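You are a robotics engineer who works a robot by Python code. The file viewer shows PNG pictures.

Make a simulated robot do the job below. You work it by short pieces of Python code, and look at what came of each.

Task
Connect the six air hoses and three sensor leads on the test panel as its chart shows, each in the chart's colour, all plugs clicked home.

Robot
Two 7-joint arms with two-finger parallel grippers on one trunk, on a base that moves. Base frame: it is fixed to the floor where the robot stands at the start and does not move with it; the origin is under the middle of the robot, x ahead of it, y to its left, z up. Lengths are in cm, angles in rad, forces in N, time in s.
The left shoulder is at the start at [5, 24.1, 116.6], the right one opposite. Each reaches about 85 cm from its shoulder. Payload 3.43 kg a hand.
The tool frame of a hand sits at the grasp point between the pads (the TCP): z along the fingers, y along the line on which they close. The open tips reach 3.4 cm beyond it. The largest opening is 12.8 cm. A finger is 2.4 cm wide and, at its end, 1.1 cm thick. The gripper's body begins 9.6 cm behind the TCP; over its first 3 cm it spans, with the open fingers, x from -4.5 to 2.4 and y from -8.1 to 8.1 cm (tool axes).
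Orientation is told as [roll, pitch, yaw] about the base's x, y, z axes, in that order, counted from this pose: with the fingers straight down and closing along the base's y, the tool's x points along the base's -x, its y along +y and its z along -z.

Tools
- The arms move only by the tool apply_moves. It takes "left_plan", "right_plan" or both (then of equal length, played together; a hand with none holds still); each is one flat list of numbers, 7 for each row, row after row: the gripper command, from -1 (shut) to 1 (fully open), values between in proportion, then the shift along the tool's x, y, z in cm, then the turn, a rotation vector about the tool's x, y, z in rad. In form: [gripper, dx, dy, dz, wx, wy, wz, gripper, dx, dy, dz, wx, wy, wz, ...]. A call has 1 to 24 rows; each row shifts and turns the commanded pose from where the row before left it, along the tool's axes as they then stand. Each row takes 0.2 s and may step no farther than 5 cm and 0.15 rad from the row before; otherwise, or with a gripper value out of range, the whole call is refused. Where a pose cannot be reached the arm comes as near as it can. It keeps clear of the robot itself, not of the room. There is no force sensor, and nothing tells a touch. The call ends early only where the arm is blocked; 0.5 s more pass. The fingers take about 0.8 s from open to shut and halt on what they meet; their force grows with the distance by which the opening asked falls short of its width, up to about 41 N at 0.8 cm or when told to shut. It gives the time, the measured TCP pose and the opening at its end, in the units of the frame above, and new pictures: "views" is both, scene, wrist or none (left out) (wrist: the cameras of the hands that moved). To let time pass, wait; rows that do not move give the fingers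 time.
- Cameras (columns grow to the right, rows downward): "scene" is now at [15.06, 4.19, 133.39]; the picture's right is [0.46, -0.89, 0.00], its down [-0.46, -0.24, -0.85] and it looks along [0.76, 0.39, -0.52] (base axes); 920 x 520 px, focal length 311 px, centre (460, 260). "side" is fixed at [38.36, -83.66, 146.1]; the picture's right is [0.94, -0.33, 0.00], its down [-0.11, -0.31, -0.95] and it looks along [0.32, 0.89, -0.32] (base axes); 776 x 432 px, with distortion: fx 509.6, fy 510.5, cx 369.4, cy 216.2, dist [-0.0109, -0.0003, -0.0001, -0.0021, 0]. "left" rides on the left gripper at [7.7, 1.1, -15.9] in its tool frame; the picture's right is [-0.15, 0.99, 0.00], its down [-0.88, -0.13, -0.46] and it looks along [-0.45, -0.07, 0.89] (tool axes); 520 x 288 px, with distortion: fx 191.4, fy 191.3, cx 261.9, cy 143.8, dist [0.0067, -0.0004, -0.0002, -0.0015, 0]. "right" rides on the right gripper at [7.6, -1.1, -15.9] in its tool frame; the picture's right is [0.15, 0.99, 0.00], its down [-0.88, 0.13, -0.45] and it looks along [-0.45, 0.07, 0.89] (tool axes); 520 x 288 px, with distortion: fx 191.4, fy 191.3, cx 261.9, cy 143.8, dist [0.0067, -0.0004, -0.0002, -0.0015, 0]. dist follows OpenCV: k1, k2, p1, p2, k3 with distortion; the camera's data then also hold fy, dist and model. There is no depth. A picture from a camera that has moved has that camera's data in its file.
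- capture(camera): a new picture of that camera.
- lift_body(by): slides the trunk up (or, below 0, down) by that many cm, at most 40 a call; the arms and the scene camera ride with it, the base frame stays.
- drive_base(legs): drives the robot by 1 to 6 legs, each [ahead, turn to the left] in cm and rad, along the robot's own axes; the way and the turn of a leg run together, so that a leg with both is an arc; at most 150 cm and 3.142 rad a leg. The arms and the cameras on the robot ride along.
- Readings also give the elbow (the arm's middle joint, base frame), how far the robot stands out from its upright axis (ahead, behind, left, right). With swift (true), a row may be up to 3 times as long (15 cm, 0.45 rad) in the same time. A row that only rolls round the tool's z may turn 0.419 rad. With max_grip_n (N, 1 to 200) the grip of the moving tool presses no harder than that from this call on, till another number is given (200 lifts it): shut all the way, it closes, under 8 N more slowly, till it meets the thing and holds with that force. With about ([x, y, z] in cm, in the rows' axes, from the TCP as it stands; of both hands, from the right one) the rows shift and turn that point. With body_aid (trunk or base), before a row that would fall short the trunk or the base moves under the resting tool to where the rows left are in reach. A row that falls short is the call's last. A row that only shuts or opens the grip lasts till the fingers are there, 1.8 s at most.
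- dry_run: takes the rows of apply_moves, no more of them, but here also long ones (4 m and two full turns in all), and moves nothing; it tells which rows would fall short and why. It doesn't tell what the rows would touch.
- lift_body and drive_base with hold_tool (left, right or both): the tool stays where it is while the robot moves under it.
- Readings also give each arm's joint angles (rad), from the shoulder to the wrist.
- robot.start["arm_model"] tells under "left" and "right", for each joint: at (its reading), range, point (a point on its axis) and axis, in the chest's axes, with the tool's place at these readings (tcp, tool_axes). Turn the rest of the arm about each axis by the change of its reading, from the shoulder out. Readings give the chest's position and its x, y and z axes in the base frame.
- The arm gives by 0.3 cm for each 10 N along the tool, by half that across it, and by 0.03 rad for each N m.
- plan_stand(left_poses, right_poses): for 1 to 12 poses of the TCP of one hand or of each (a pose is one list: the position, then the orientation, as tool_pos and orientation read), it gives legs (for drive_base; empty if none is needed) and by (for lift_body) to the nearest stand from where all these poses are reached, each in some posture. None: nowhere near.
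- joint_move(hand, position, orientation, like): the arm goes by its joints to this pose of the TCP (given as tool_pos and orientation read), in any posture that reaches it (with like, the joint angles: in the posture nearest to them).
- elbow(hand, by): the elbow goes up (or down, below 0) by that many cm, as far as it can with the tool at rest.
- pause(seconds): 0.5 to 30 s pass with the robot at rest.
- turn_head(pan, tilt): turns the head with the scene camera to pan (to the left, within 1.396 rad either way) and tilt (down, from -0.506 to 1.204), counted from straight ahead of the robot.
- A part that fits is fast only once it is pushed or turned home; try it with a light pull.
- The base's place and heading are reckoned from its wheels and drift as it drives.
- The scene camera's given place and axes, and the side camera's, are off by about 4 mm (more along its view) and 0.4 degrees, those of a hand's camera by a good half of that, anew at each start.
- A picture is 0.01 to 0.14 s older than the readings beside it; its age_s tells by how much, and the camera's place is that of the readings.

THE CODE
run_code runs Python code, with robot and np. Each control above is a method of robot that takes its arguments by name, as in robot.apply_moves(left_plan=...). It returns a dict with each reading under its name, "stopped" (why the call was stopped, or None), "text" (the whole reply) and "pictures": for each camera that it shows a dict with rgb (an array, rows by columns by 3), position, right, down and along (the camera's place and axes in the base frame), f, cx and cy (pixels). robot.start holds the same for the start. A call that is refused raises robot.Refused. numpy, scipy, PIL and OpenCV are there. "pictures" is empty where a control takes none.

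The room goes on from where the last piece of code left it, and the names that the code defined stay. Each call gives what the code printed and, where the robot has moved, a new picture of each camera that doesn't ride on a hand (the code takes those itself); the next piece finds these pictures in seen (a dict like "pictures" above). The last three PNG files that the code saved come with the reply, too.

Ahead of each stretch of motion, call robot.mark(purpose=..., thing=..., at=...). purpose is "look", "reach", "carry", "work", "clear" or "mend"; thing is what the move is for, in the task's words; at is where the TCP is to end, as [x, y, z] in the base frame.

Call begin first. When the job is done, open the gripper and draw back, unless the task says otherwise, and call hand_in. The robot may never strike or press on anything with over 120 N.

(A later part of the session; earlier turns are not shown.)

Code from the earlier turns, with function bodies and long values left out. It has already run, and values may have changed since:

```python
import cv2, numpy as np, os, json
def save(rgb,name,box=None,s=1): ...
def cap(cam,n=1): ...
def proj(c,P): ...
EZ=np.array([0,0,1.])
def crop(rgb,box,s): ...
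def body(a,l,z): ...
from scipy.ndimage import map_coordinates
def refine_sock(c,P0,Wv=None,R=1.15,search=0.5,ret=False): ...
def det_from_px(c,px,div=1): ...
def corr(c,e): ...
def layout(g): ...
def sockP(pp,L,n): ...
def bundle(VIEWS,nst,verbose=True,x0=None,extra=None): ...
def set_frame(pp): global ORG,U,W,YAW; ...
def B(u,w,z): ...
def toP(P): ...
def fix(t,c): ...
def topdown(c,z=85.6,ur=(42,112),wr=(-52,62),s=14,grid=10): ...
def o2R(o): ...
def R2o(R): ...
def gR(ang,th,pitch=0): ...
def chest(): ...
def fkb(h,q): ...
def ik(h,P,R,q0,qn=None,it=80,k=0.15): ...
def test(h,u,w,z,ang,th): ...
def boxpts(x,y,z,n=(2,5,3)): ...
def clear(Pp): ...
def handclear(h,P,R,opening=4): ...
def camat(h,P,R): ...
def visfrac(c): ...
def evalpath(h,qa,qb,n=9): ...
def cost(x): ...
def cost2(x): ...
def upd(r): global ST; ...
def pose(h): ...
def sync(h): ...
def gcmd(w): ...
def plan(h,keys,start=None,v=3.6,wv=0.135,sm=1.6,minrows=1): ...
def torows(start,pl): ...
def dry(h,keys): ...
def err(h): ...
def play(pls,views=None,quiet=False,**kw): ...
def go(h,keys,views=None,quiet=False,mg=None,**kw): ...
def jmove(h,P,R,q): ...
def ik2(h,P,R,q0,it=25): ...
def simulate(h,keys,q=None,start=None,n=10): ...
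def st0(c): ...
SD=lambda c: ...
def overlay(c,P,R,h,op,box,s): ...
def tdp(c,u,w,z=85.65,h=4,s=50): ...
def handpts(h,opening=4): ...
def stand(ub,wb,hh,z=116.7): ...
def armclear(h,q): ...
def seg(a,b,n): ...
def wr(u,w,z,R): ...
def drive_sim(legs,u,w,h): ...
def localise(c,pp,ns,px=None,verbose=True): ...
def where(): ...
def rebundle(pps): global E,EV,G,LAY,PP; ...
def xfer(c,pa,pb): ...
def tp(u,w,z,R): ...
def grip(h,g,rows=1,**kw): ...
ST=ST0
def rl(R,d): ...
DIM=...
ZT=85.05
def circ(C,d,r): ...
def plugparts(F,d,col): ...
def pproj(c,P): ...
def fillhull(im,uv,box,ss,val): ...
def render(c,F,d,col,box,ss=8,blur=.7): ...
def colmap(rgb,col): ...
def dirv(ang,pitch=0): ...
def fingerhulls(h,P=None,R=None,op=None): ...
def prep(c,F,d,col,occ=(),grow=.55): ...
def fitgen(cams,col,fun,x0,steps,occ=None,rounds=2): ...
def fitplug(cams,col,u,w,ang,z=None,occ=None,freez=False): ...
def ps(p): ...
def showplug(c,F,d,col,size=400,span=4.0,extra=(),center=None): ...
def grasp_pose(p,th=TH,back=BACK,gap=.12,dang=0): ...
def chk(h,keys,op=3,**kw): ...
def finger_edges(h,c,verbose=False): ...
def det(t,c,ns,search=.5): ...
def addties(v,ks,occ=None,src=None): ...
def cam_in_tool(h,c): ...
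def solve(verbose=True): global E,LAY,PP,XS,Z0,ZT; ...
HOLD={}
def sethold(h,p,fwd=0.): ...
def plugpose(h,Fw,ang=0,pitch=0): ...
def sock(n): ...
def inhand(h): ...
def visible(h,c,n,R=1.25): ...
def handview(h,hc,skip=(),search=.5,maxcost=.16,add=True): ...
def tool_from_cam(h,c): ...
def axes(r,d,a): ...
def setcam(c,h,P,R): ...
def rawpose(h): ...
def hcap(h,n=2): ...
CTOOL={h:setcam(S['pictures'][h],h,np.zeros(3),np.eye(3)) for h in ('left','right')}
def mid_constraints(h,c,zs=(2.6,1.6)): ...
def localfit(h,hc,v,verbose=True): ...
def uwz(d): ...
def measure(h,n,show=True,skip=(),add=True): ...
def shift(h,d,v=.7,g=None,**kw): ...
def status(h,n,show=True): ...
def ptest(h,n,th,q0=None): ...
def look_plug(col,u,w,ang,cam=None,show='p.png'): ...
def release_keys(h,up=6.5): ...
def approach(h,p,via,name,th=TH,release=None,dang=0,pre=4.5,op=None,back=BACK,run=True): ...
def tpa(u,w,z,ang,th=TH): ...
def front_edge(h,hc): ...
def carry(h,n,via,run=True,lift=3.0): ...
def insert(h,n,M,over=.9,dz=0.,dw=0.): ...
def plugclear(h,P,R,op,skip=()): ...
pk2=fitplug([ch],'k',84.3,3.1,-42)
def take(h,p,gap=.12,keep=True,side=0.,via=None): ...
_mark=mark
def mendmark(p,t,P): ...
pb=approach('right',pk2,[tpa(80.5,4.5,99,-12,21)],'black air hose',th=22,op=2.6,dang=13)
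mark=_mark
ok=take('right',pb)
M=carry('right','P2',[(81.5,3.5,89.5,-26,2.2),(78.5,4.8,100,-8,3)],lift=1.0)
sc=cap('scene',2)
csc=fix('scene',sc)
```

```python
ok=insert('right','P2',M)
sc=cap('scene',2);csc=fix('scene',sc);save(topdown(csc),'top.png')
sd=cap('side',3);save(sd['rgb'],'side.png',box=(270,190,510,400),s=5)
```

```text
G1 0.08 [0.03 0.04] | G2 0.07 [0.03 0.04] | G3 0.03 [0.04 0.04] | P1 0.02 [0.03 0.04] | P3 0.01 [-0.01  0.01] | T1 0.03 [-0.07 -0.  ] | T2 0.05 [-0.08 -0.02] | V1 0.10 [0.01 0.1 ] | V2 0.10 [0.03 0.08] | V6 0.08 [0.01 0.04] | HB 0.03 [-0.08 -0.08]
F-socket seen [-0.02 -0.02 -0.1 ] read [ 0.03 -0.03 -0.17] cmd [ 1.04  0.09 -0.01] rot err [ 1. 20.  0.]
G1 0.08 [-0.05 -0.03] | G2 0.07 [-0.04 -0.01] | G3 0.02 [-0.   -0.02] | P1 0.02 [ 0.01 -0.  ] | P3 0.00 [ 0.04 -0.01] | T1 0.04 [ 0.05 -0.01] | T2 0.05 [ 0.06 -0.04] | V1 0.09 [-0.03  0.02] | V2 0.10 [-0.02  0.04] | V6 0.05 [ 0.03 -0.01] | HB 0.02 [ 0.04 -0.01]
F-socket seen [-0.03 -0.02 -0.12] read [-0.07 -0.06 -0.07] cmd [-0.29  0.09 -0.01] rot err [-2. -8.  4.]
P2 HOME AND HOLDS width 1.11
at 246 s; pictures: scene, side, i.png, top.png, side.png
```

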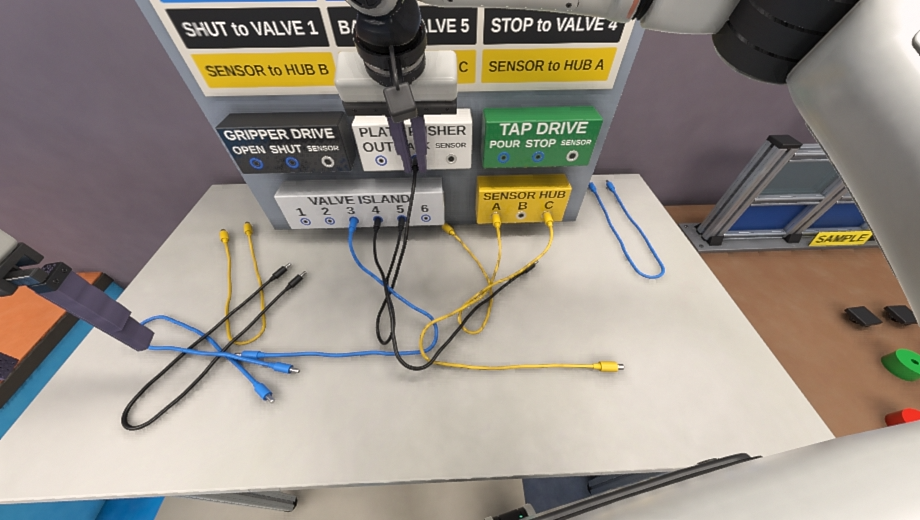

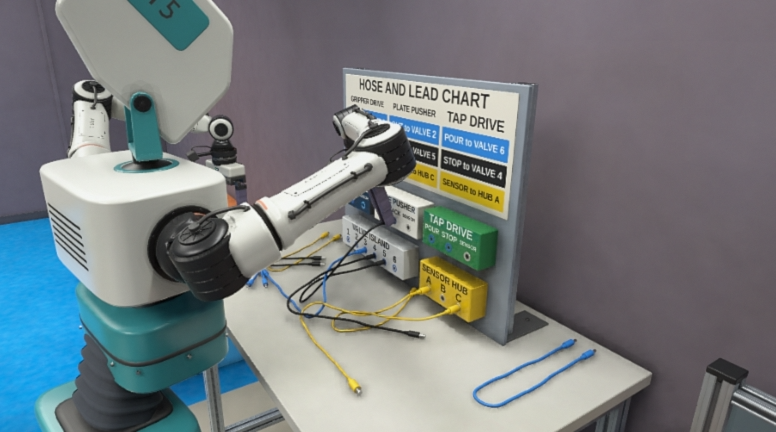

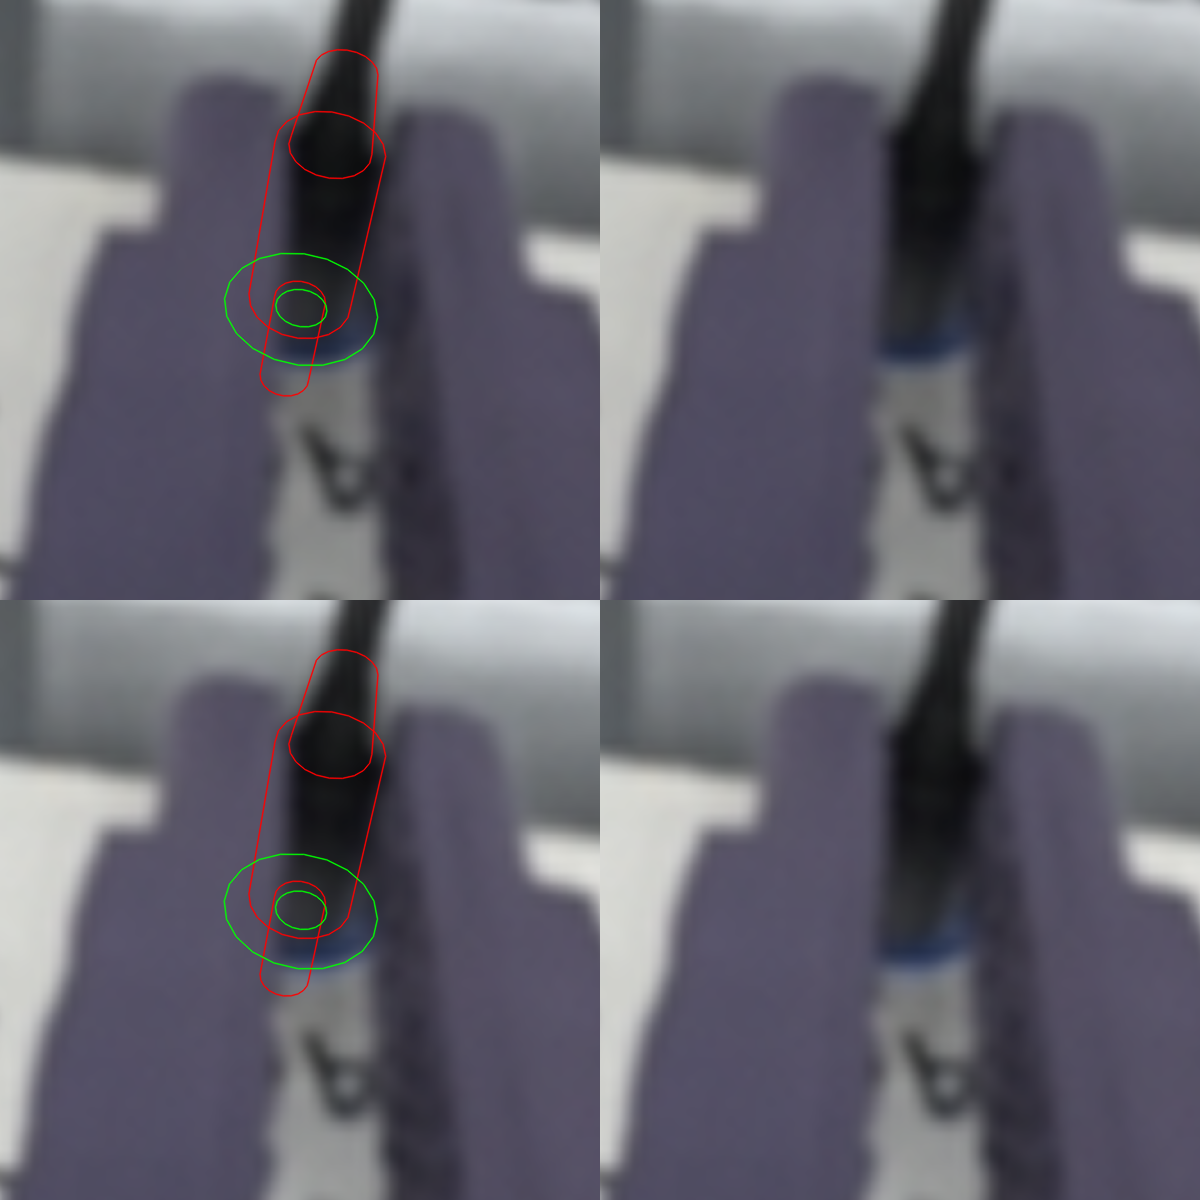

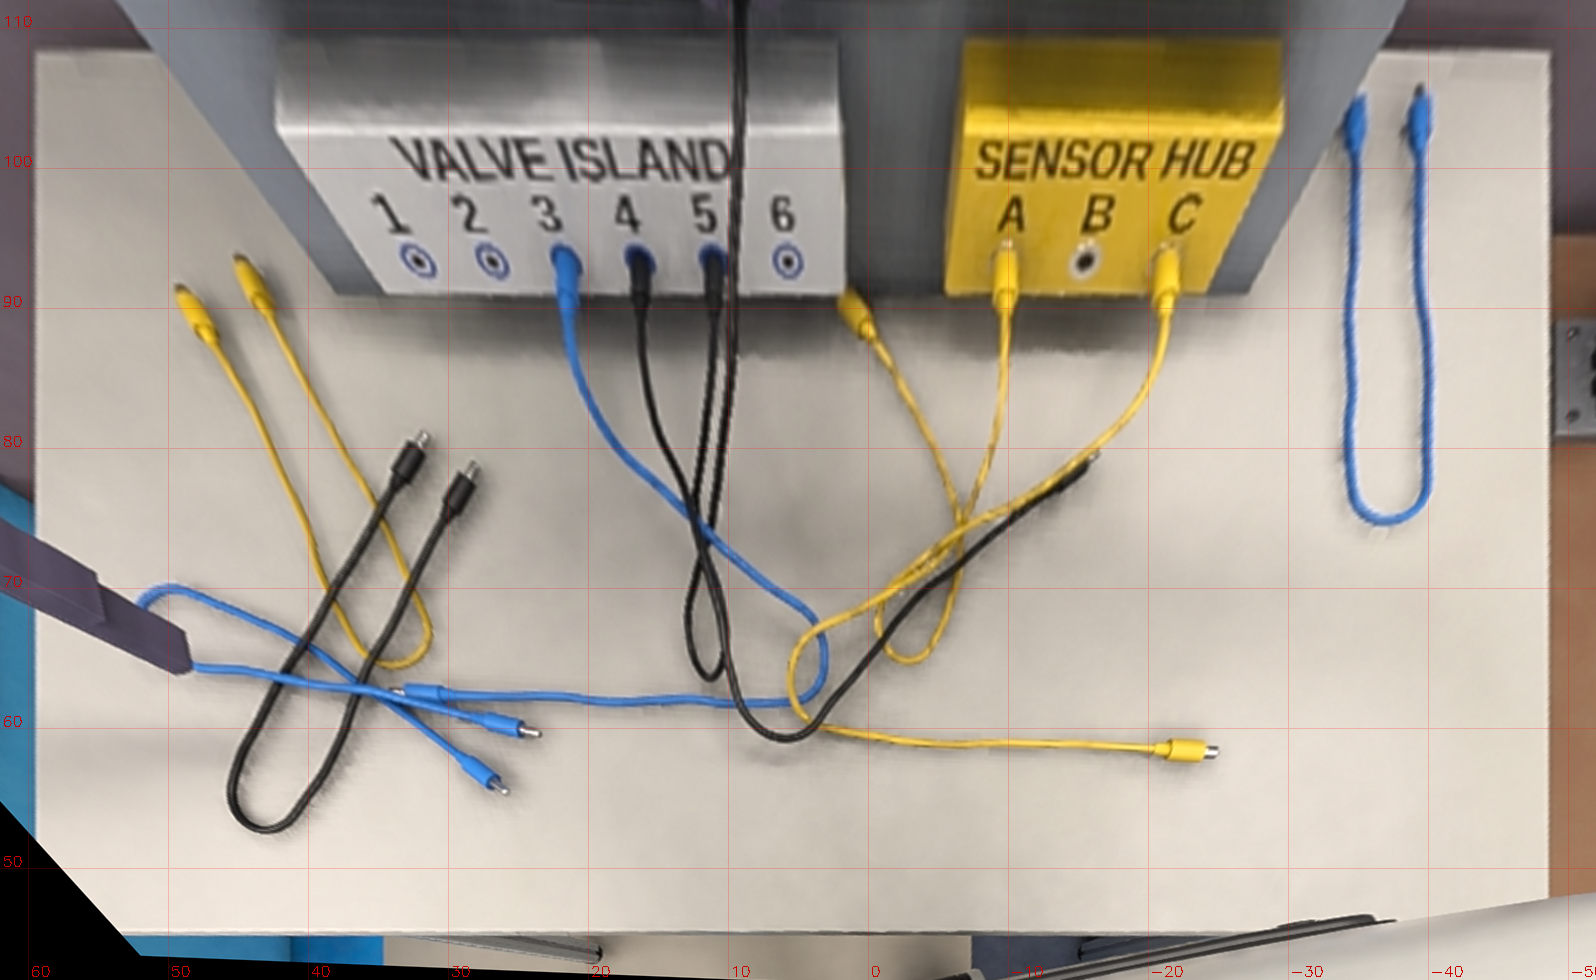

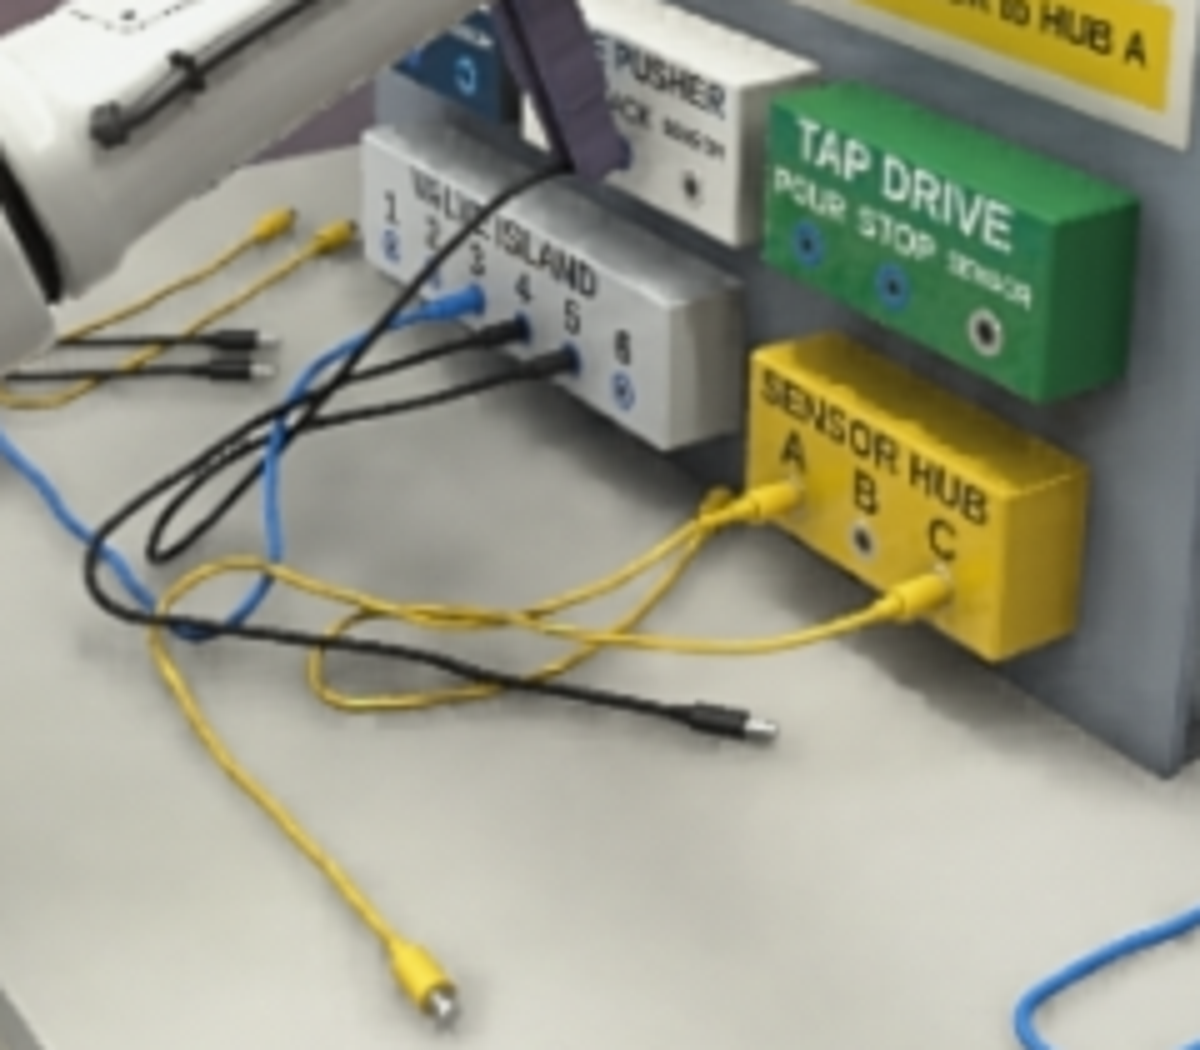

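```python
py=look_plug('y',89.7,1.0,30,cam=csc,show='p.png')
# lead centre line from the scene picture
def trace(c,col,u,w0,z,span=1.5):
    v=colmap(c['rgb'],col);ws=np.linspace(w0-span,w0+span,61);uv=proj(c,np.array([B(u,w,z) for w in ws]));s=map_coordinates(v,[uv[:,1]-.5,uv[:,0]-.5],order=1)
    k=np.maximum(s-(s.max()+s.min())/2,0);return k@ws/k.sum()
for u,w in((87,-.5),(86,-1.2),(85,-1.8),(83,-3),(80,-4.6)): print(u,trace(csc,'y',u,w,85.4))
for th in (38,42,46):
  for ang in (10,18,25):
    R=gR(ang,th);P=B(85.6,-1.3,ZT+.05+1.2*np.sin(np.radians(th)))-3.4*R[:,2];q,mm,em=simulate('right',[(P,R)])
    print(th,ang,'clear %.2f'%handclear('right',P,R,2.2),plugclear('right',P,R,2.2),q,'%.2f %.2f arm %.1f'%(mm,em,armclear('right',q)))
```

```text
scene y u=89.45 w=0.78 z=85.67 ang=35.0 score=0.963
87 -1.042210596384746
86 -1.628622855611105
85 -2.2346970354387943
83 -3.2556400596436412
80 -4.83233448334962
38 10 clear 1.59 (2.9, 'HA') [ 1.71  0.52 -2.06  1.83  0.84 -1.08  1.67] 0.50 0.00 arm 12.3
38 18 clear 1.21 (2.3, 'HA') [ 1.69  0.59 -2.04  1.85  0.82 -0.98  1.51] 0.52 0.00 arm 11.7
38 25 clear 0.95 (1.6, 'HA') [ 1.68  0.66 -2.03  1.86  0.83 -0.89  1.34] 0.54 0.00 arm 11.0
42 10 clear 1.78 (2.9, 'HA') [ 1.7   0.51 -2.09  1.87  0.71 -1.1   1.77] 0.47 0.00 arm 13.7
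42 18 clear 1.36 (2.3, 'HA') [ 1.68  0.6  -2.07  1.9   0.68 -0.99  1.61] 0.49 0.00 arm 13.1
42 25 clear 1.04 (1.6, 'HA') [ 1.66  0.67 -2.05  1.91  0.68 -0.89  1.45] 0.52 0.00 arm 12.3
46 10 clear 1.98 (2.9, 'HA') [ 1.69  0.51 -2.12  1.91  0.6  -1.13  1.86] 0.45 0.00 arm 15.0
46 18 clear 1.54 (2.3, 'HA') [ 1.67  0.61 -2.1   1.94  0.54 -1.01  1.71] 0.47 0.00 arm 14.4
46 25 clear 1.18 (1.6, 'HA') [ 1.64  0.69 -2.07  1.94  0.53 -0.89  1.56] 0.49 0.00 arm 13.5
at 246 s; pictures: p.png
```

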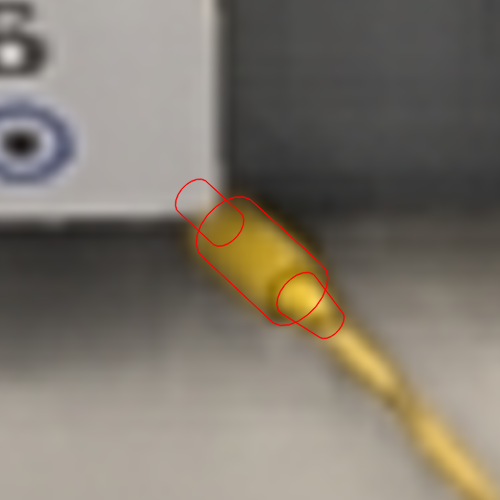

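```python
h='right';TH2=42;R1=gR(16,TH2);zt=ZT+.05+1.2*np.sin(np.radians(TH2));P1=B(86.3,-1.6,zt)-3.4*R1[:,2];g=gcmd(2.2)
keys=release_keys(h)+[(*tpa(79,-1.5,104,8,32),g),(P1-R1[:,2]*3.0+EZ*1.5,R1,g)]
print(handclear(h,P1,R1,2.2),[plugclear(h,p,R,2.2) for p,R,_ in plan(h,keys)])
if chk(h,keys,2.2):
    mark('clear','black air hose',keys[1][0]);grip(h,gcmd(2.6),quiet=True)
    mark('mend','yellow sensor lead',P1);go(h,keys)
    hc=hcap(h);ch=fix(h,hc)
    for u,w in((86,-1.6),(85,-2.2),(83,-3.2)): print(u,trace(ch,'y',u,w,85.4,.9))
    im=crop(hc['rgb'],(160,40,360,200),6).copy()
    for s in(-1,1):
        q=np.array([[x,s*y,3.4] for x,y in((1.2,1.1),(1.2,2.2),(-1.2,2.2),(-1.2,1.1))]);uv=(proj(ch,P1+q@R1.T)-[160,40])*6;cv2.polylines(im,[uv.round().astype(np.int32)],True,(255,0,0),1)
    save(im,'p.png')
```

```text
0.808999564296471 [(0.3, 'P2'), (1.2, 'P2'), (3.5, 'P2'), (4.2, 'P2'), (3.3, 'P2'), (3.6, 'P2'), (4.6, 'P2'), (5.0, 'P2'), (5.5, 'HA'), (3.6, 'HA'), (2.2, 'HA'), (1.9, 'HA')]
rows 12 clear 1.0 q [ 1.75  0.64 -2.03  1.99  0.76 -1.08  1.6 ] margin 0.44 err 0.00
right t=249.5 tcp [82.07 -2.89 91.86] err [-0.12 -0.11 -0.17] [-2. -1. -2.] w 2.26 q [ 1.75  0.65 -2.04  1.99  0.75 -1.07  1.6 ] chest z 117.05
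86 -1.6016441036635658
85 -2.1784363856525166
83 -3.2632547061629307
at 249 s; pictures: scene, side, p.png
```

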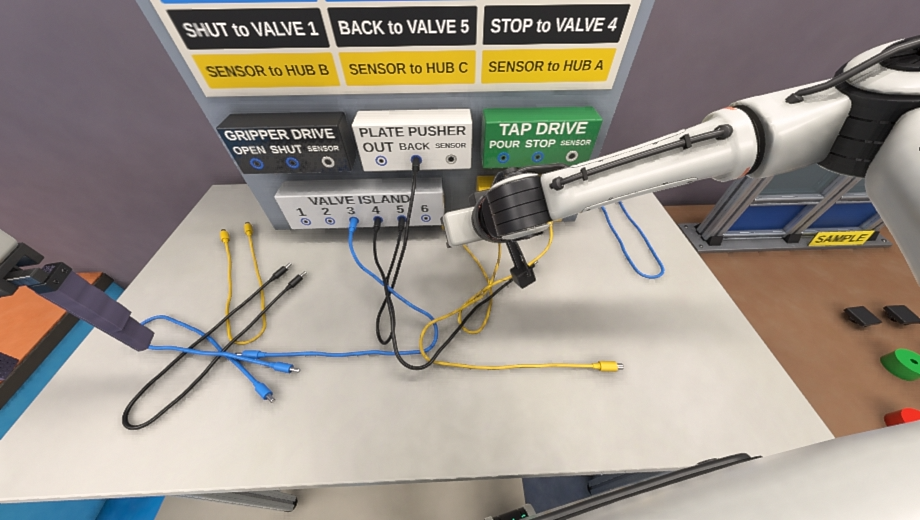

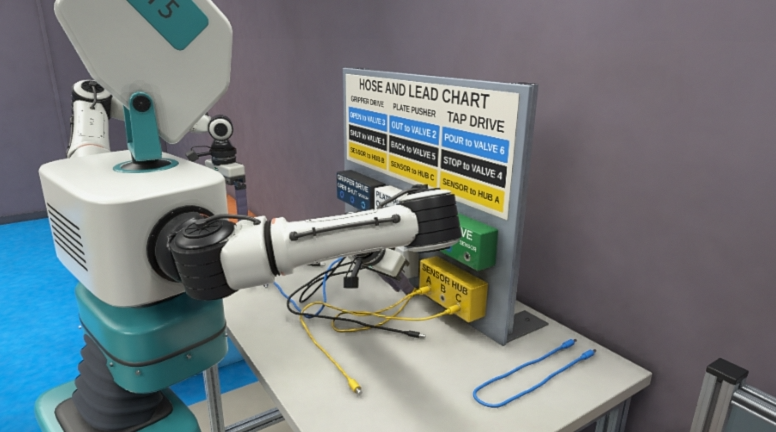

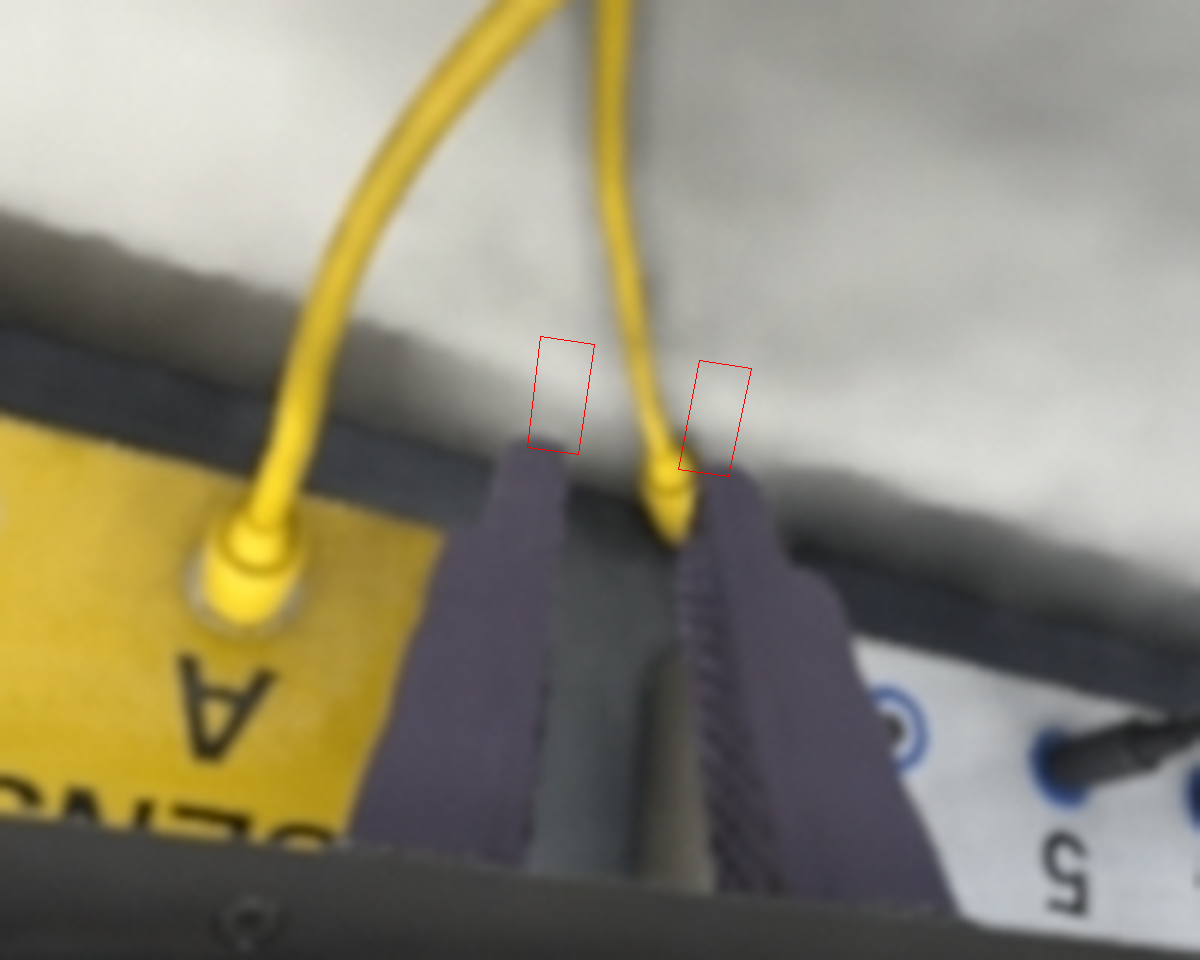

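```python
go(h,[(P1,R1,None,1.6)]);grip(h,gcmd(.1));
print('width',ST['right_width'])
R2=gR(12,TH2);P2=B(81.5,-3.0,zt+.15)-3.4*R2[:,2]
print(plugclear(h,P2,R2,2.4))
if ST['right_width']>.25:
    mark('mend','yellow sensor lead',P2);go(h,[(P2,R2,None,1.3)])
hc=hcap(h);save(hc['rgb'],'p.png',box=(160,40,360,200),s=6)
sd=cap('side',3);save(sd['rgb'],'side.png',box=(330,230,490,350),s=8)
```

```text
right t=250.8 tcp [83.84 -2.31 88.34] err [-0.27 -0.08  0.04] [-2.  1. -3.] w 2.21 q [ 1.66  0.6  -2.06  1.87  0.68 -1.01  1.62] chest z 117.11
right t=251.6 tcp [83.82 -2.3  88.34] err [-0.29 -0.07  0.04] [-2.  1. -3.] w 0.36 q [ 1.66  0.6  -2.06  1.88  0.69 -1.01  1.62] chest z 117.11
width 0.36
(2.9, 'HA')
right t=253.2 tcp [79.14 -3.59 88.52] err [-0.14 -0.11  0.07] [-2. -3.  1.] w 0.36 q [ 1.65  0.62 -2.05  2.06  0.62 -1.19  1.78] chest z 116.98
at 253 s; pictures: scene, side, p.png, side.png
```

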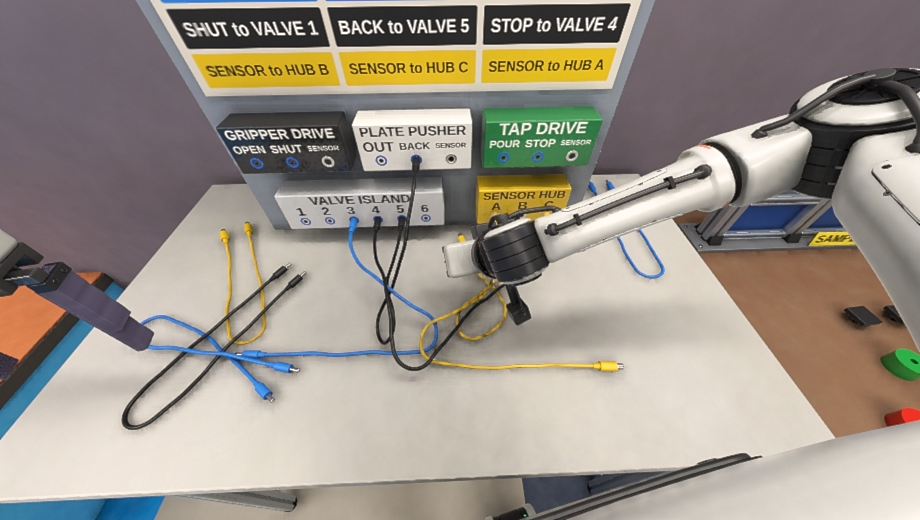

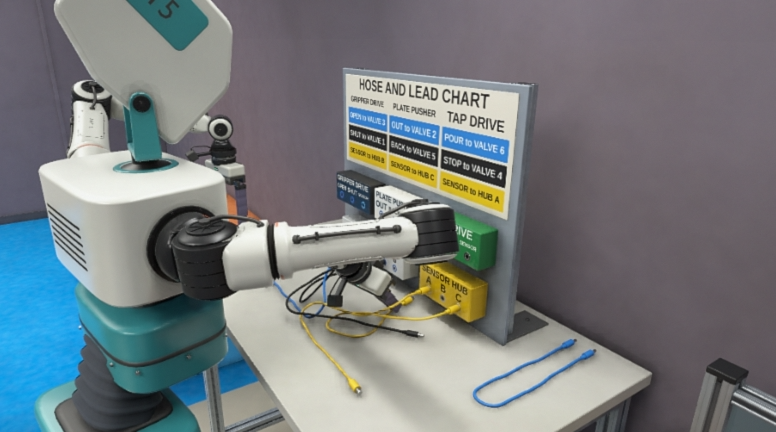

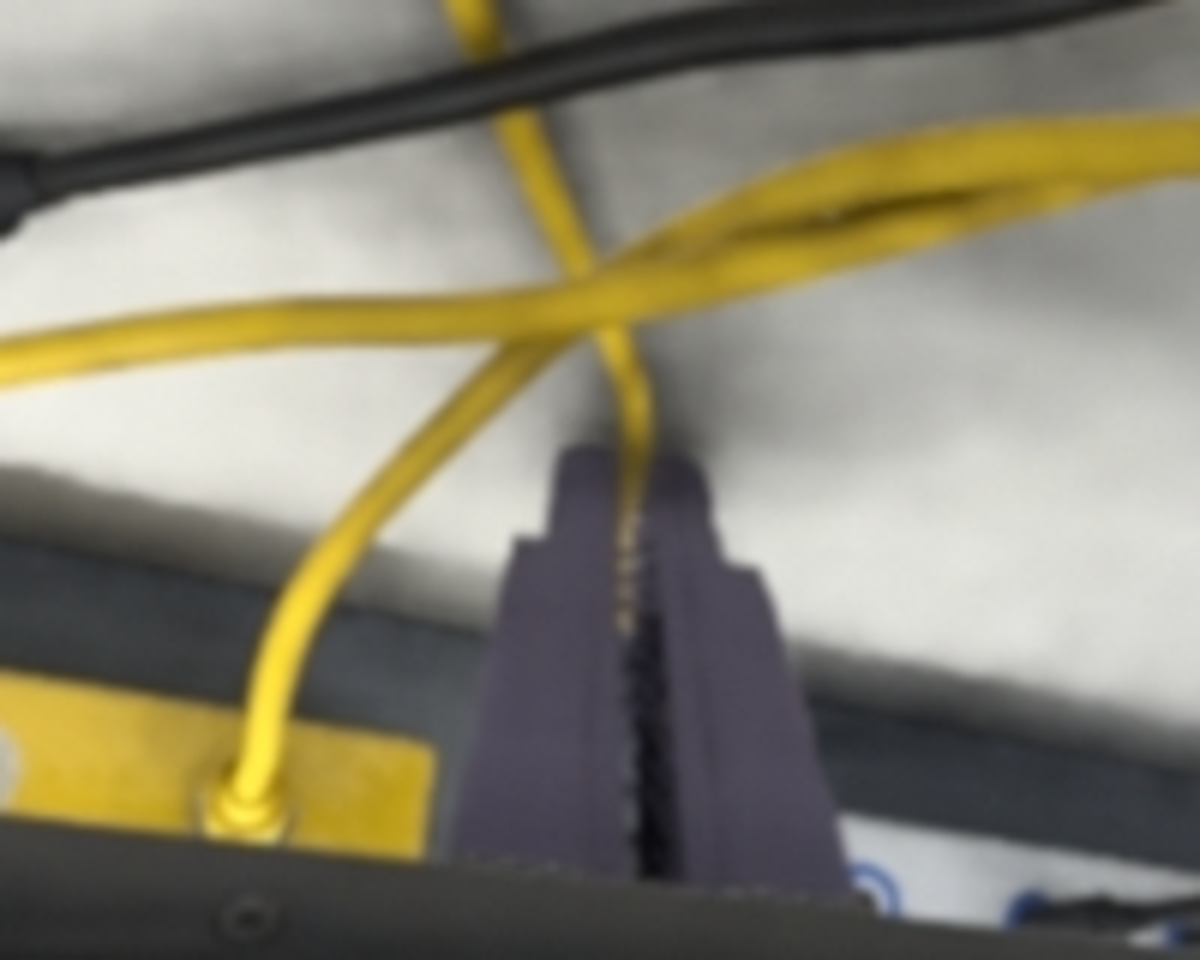

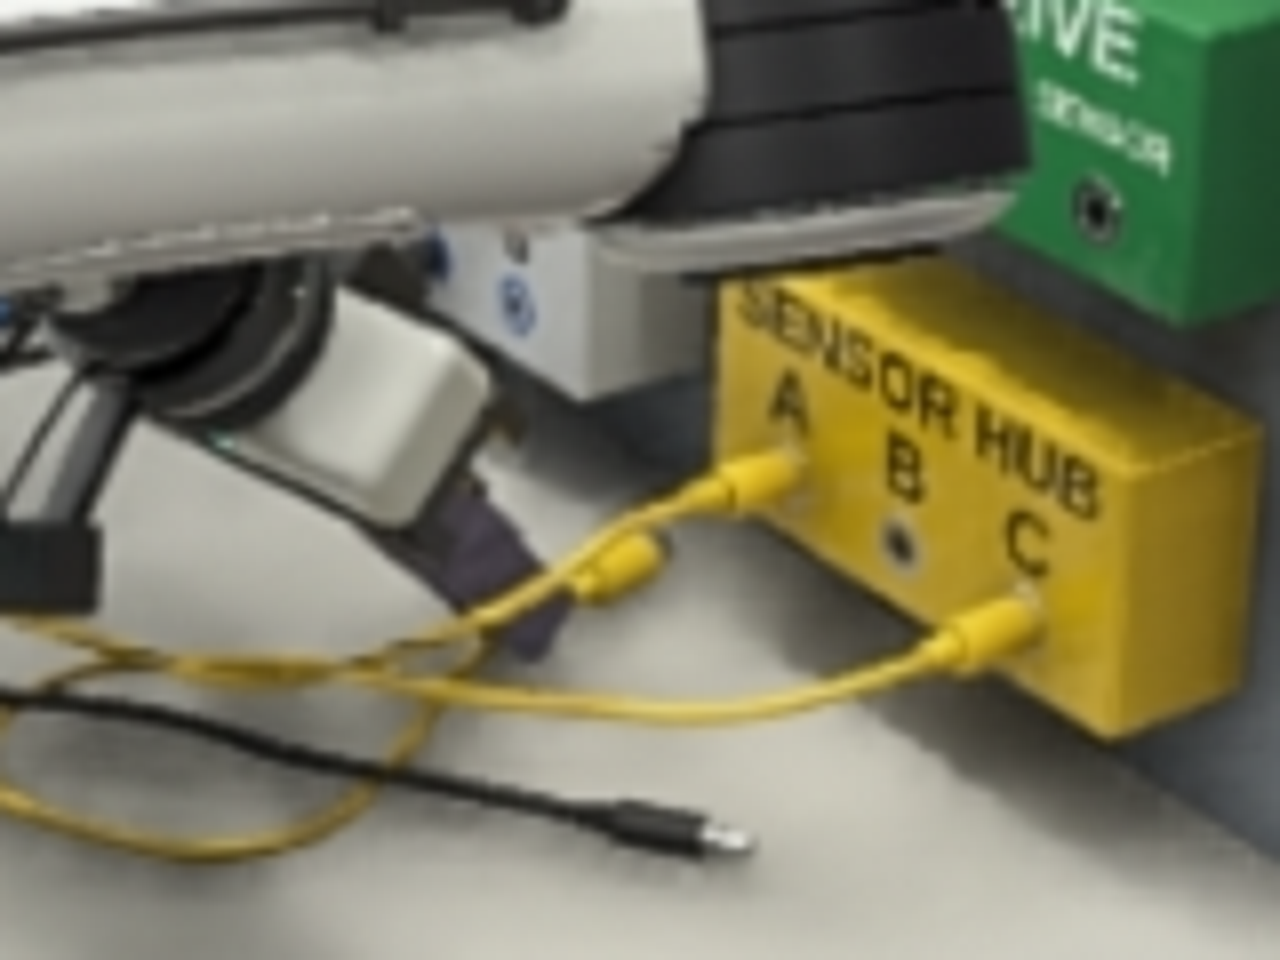

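```python
grip(h,gcmd(2.9))
hc=hcap(h);ch=fix(h,hc);sd=cap('side',3);cs=fix('side',sd);csc=fix('scene',cap('scene',2))
py=fitplug([ch],'y',85.3,-2.0,15,occ=[fingerhulls(h)]);print(ps(py))
save(np.hstack([showplug(c,py['F'],py['d'],'y',500,5) for c in (ch,cs,csc)]),'p.png');save(hc['rgb'],'h.png',box=(160,40,360,200),s=6)
```

```text
right t=254.0 tcp [79.15 -3.6  88.51] err [-0.13 -0.13  0.06] [-2. -3.  1.] w 2.86 q [ 1.65  0.62 -2.05  2.06  0.62 -1.19  1.78] chest z 116.98
y u=85.38 w=-1.12 z=85.67 ang=34.6 score=0.980
at 254 s; pictures: scene, side, p.png, h.png
```

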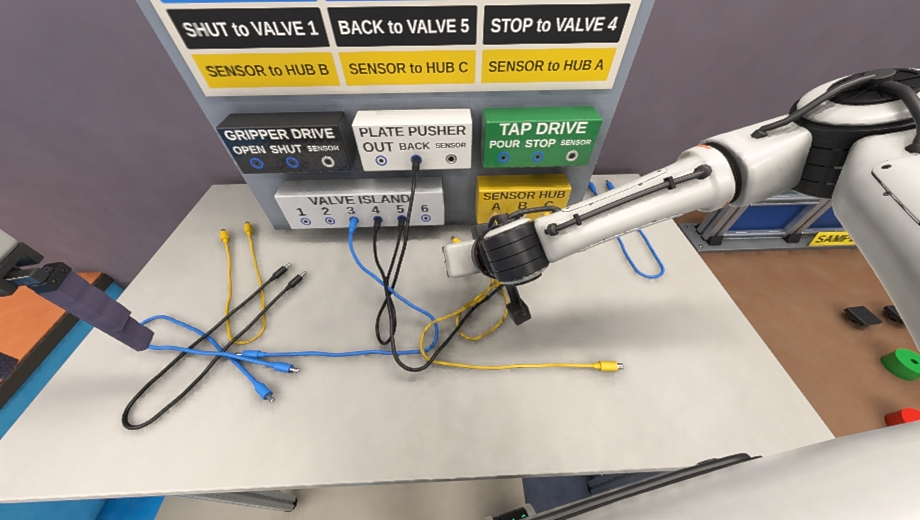

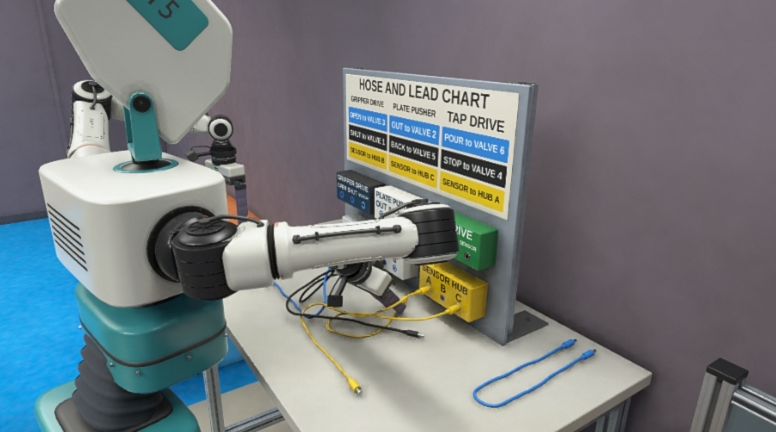

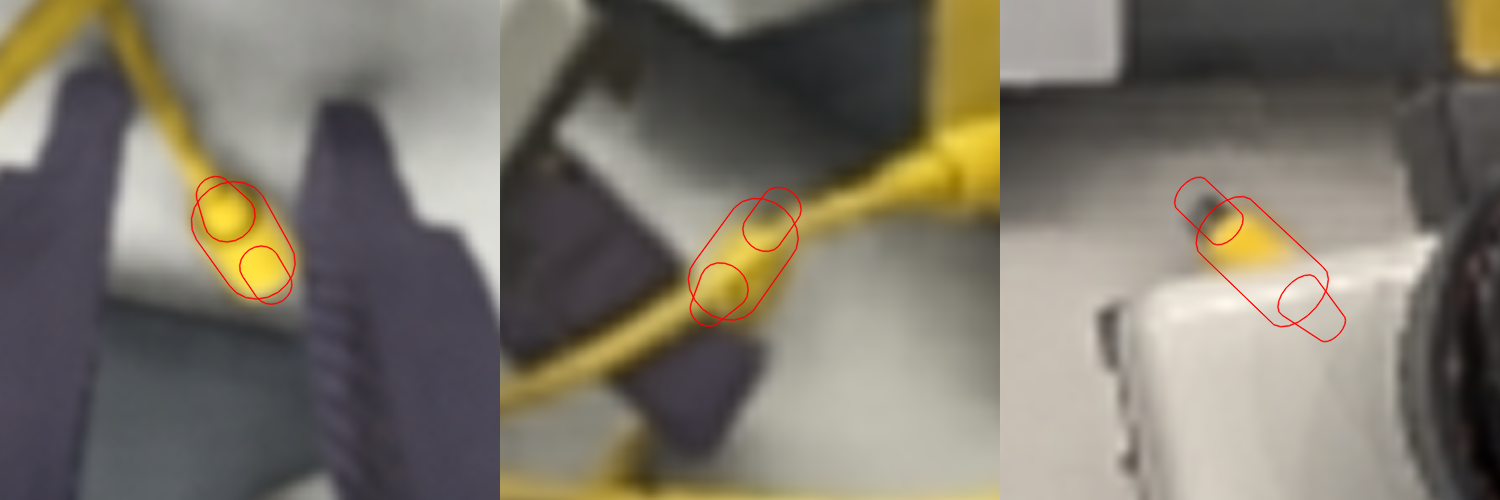

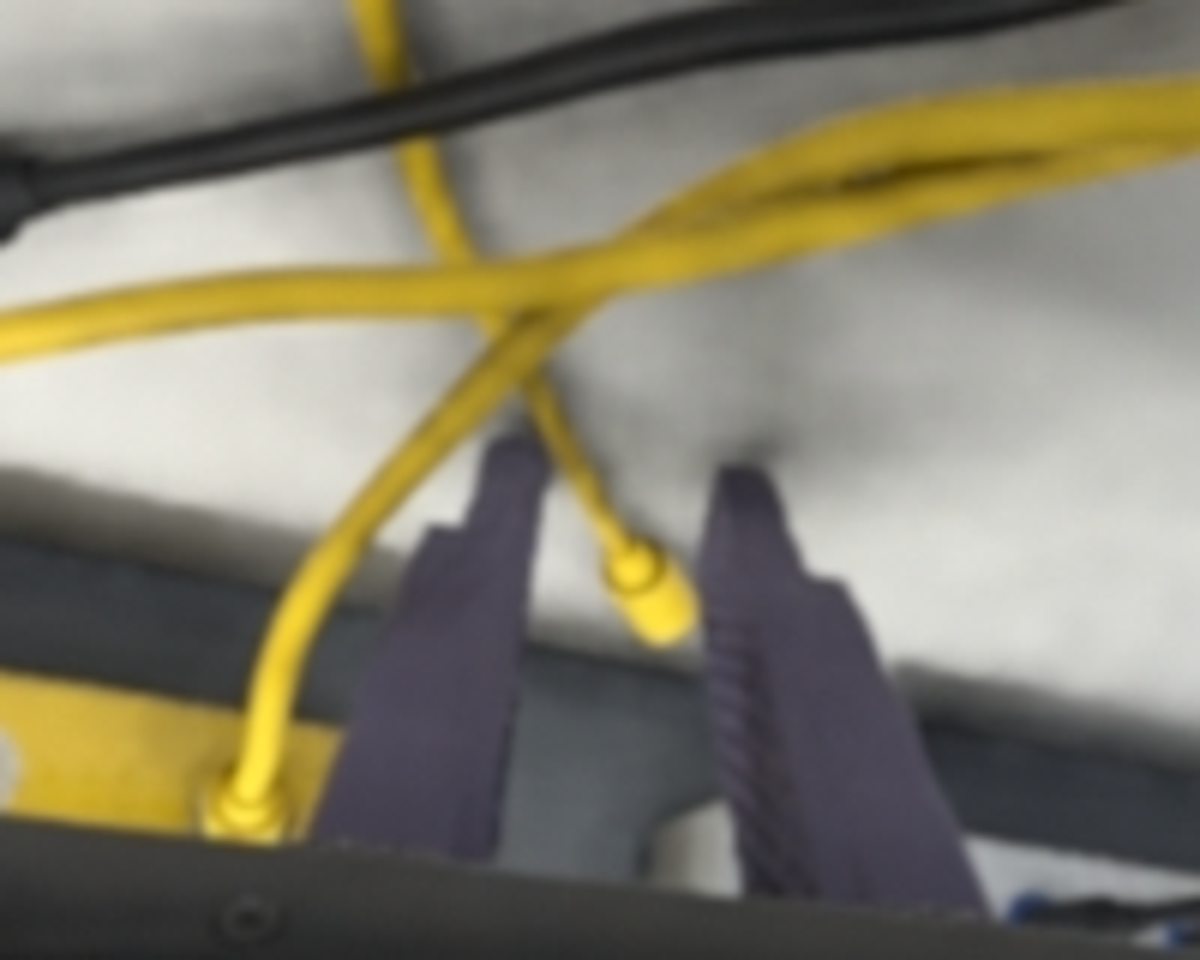

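```python
py['F']=py['F']-py['d']*.3;py.update(th=35,dang=-7,back=1.35,name='yellow sensor lead')
Pg,Rg=grasp_pose(py,35,1.35,.12,-7);print(handclear(h,Pg,Rg,2.9),plugclear(h,Pg,Rg,2.9))
assert handclear(h,Pg,Rg,2.9)>.4 and plugclear(h,Pg,Rg,2.9)[0]>.4
mark('reach','yellow sensor lead',Pg)
ok=take(h,py,via=[-py['d']*1.8+EZ*.3]);print(ok)
sd=cap('side',3);save(sd['rgb'],'side.png',box=(330,230,490,350),s=8)
```

```text
0.8697695720132251 (1.2, 'HA')
height error before closing -0.00
right t=256.5 tcp [83.13 -2.33 88.55] err [-0.15 -0.05  0.03] [-1. -3. -3.] w 0.38 q [ 1.76  0.64 -2.1   1.85  0.96 -0.83  1.26] chest z 116.56
hold [-1.1   0.    4.24] front edge 0.45 height error -0.01
False
at 257 s; pictures: scene, side, g.png, side.png
```

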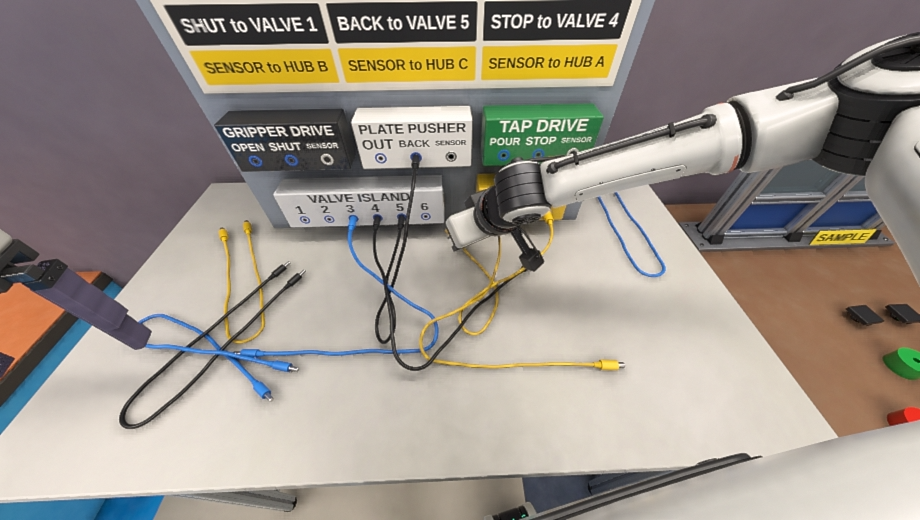

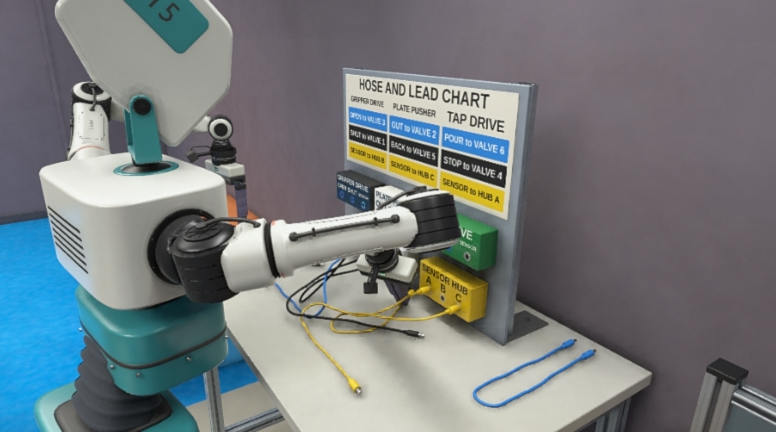

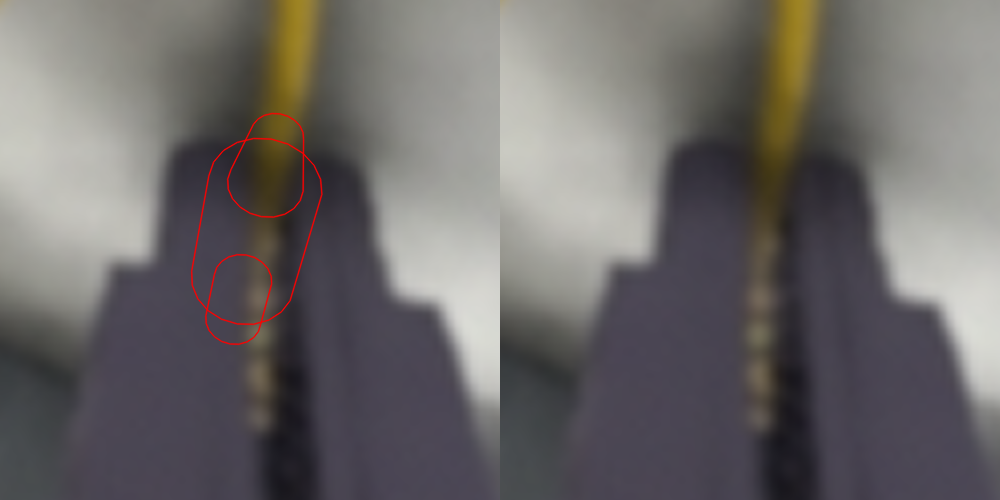

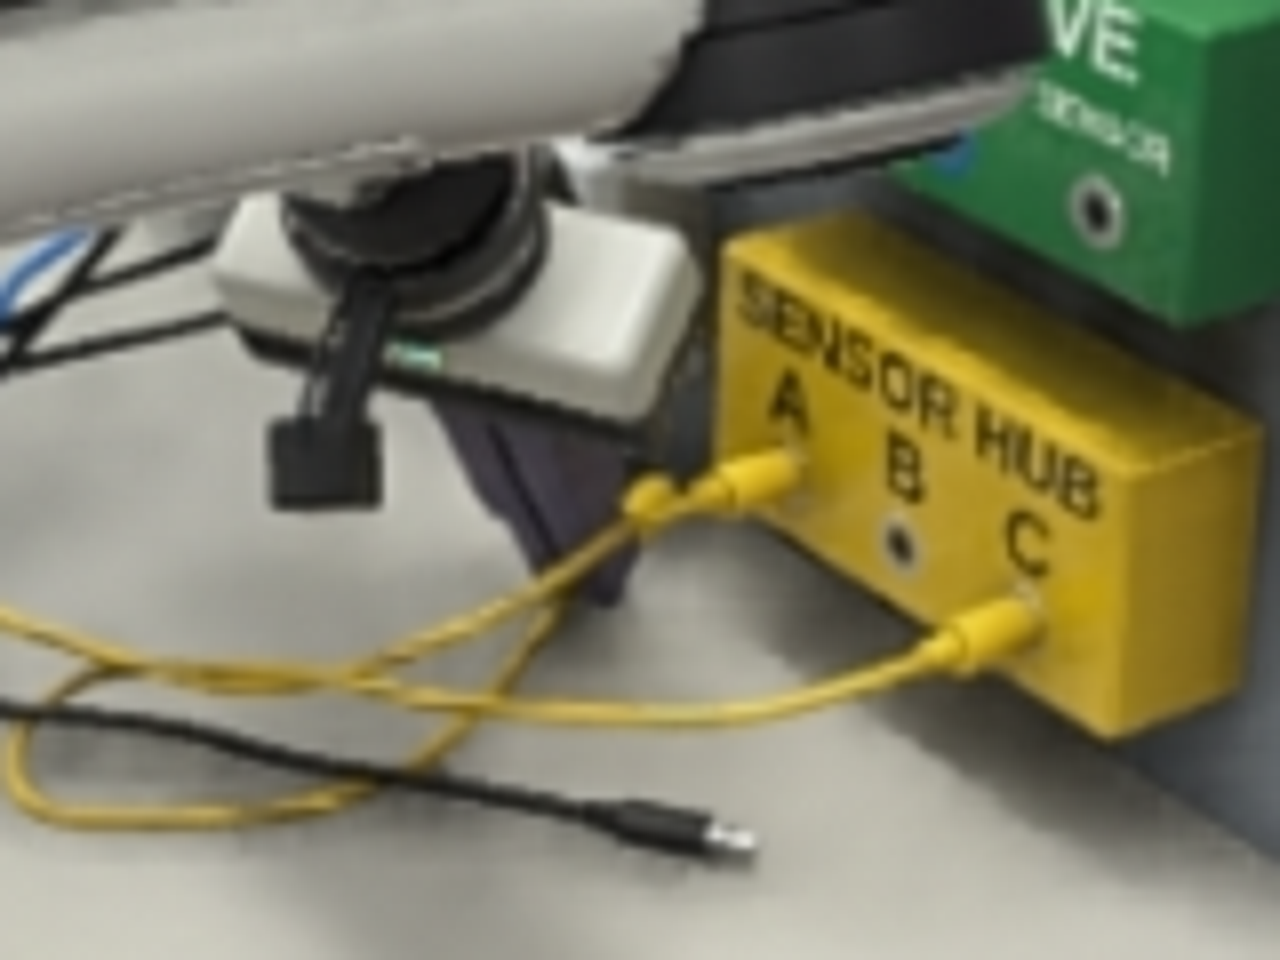

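```python
R2=gR(38,35);zt=ZT+.2+1.2*np.sin(np.radians(35));P2=B(78.6,-3.6,zt)-3.4*R2[:,2]
print(plugclear(h,P2,R2,3.4),handclear(h,P2,R2,3.4))
mark('mend','yellow sensor lead',P2);go(h,[(P2,R2,None,1.4)])
grip(h,gcmd(3.3),quiet=True)
R3=gR(36,28);P3=B(80.3,-2.3,ZT+3.6)-3.4*R3[:,2]
go(h,[(P2+EZ*1.5,R2,None,1.5),(P3,R3,None,2)],sm=1.2)
hc=hcap(h);ch=fix(h,hc);sd=cap('side',3);cs=fix('side',sd);csc=fix('scene',cap('scene',2))
py=fitplug([ch],'y',81.9,-1.0,38,occ=[fingerhulls(h)]);print(ps(py))
save(np.hstack([showplug(c,py['F'],py['d'],'y',500,5) for c in (ch,cs,csc)]),'p.png');save(hc['rgb'],'h.png',box=(160,40,360,200),s=6)
```

```text
(2.9, 'HA') 6.1791373104363085
right t=258.3 tcp [76.87 -4.79 88.53] err [-0.2   0.01 -0.07] [-5. -1.  2.] w 0.38 q [ 1.8   0.82 -2.16  2.09  0.87 -0.77  1.17] chest z 116.74
right t=260.4 tcp [78.91 -3.27 91.54] err [-0.1  -0.03  0.02] [-3. -0. -3.] w 3.28 q [ 1.9   0.69 -2.12  1.94  1.26 -0.84  0.97] chest z 116.74
y u=82.66 w=-4.88 z=85.67 ang=48.8 score=0.848
at 260 s; pictures: scene, side, p.png, h.png
```

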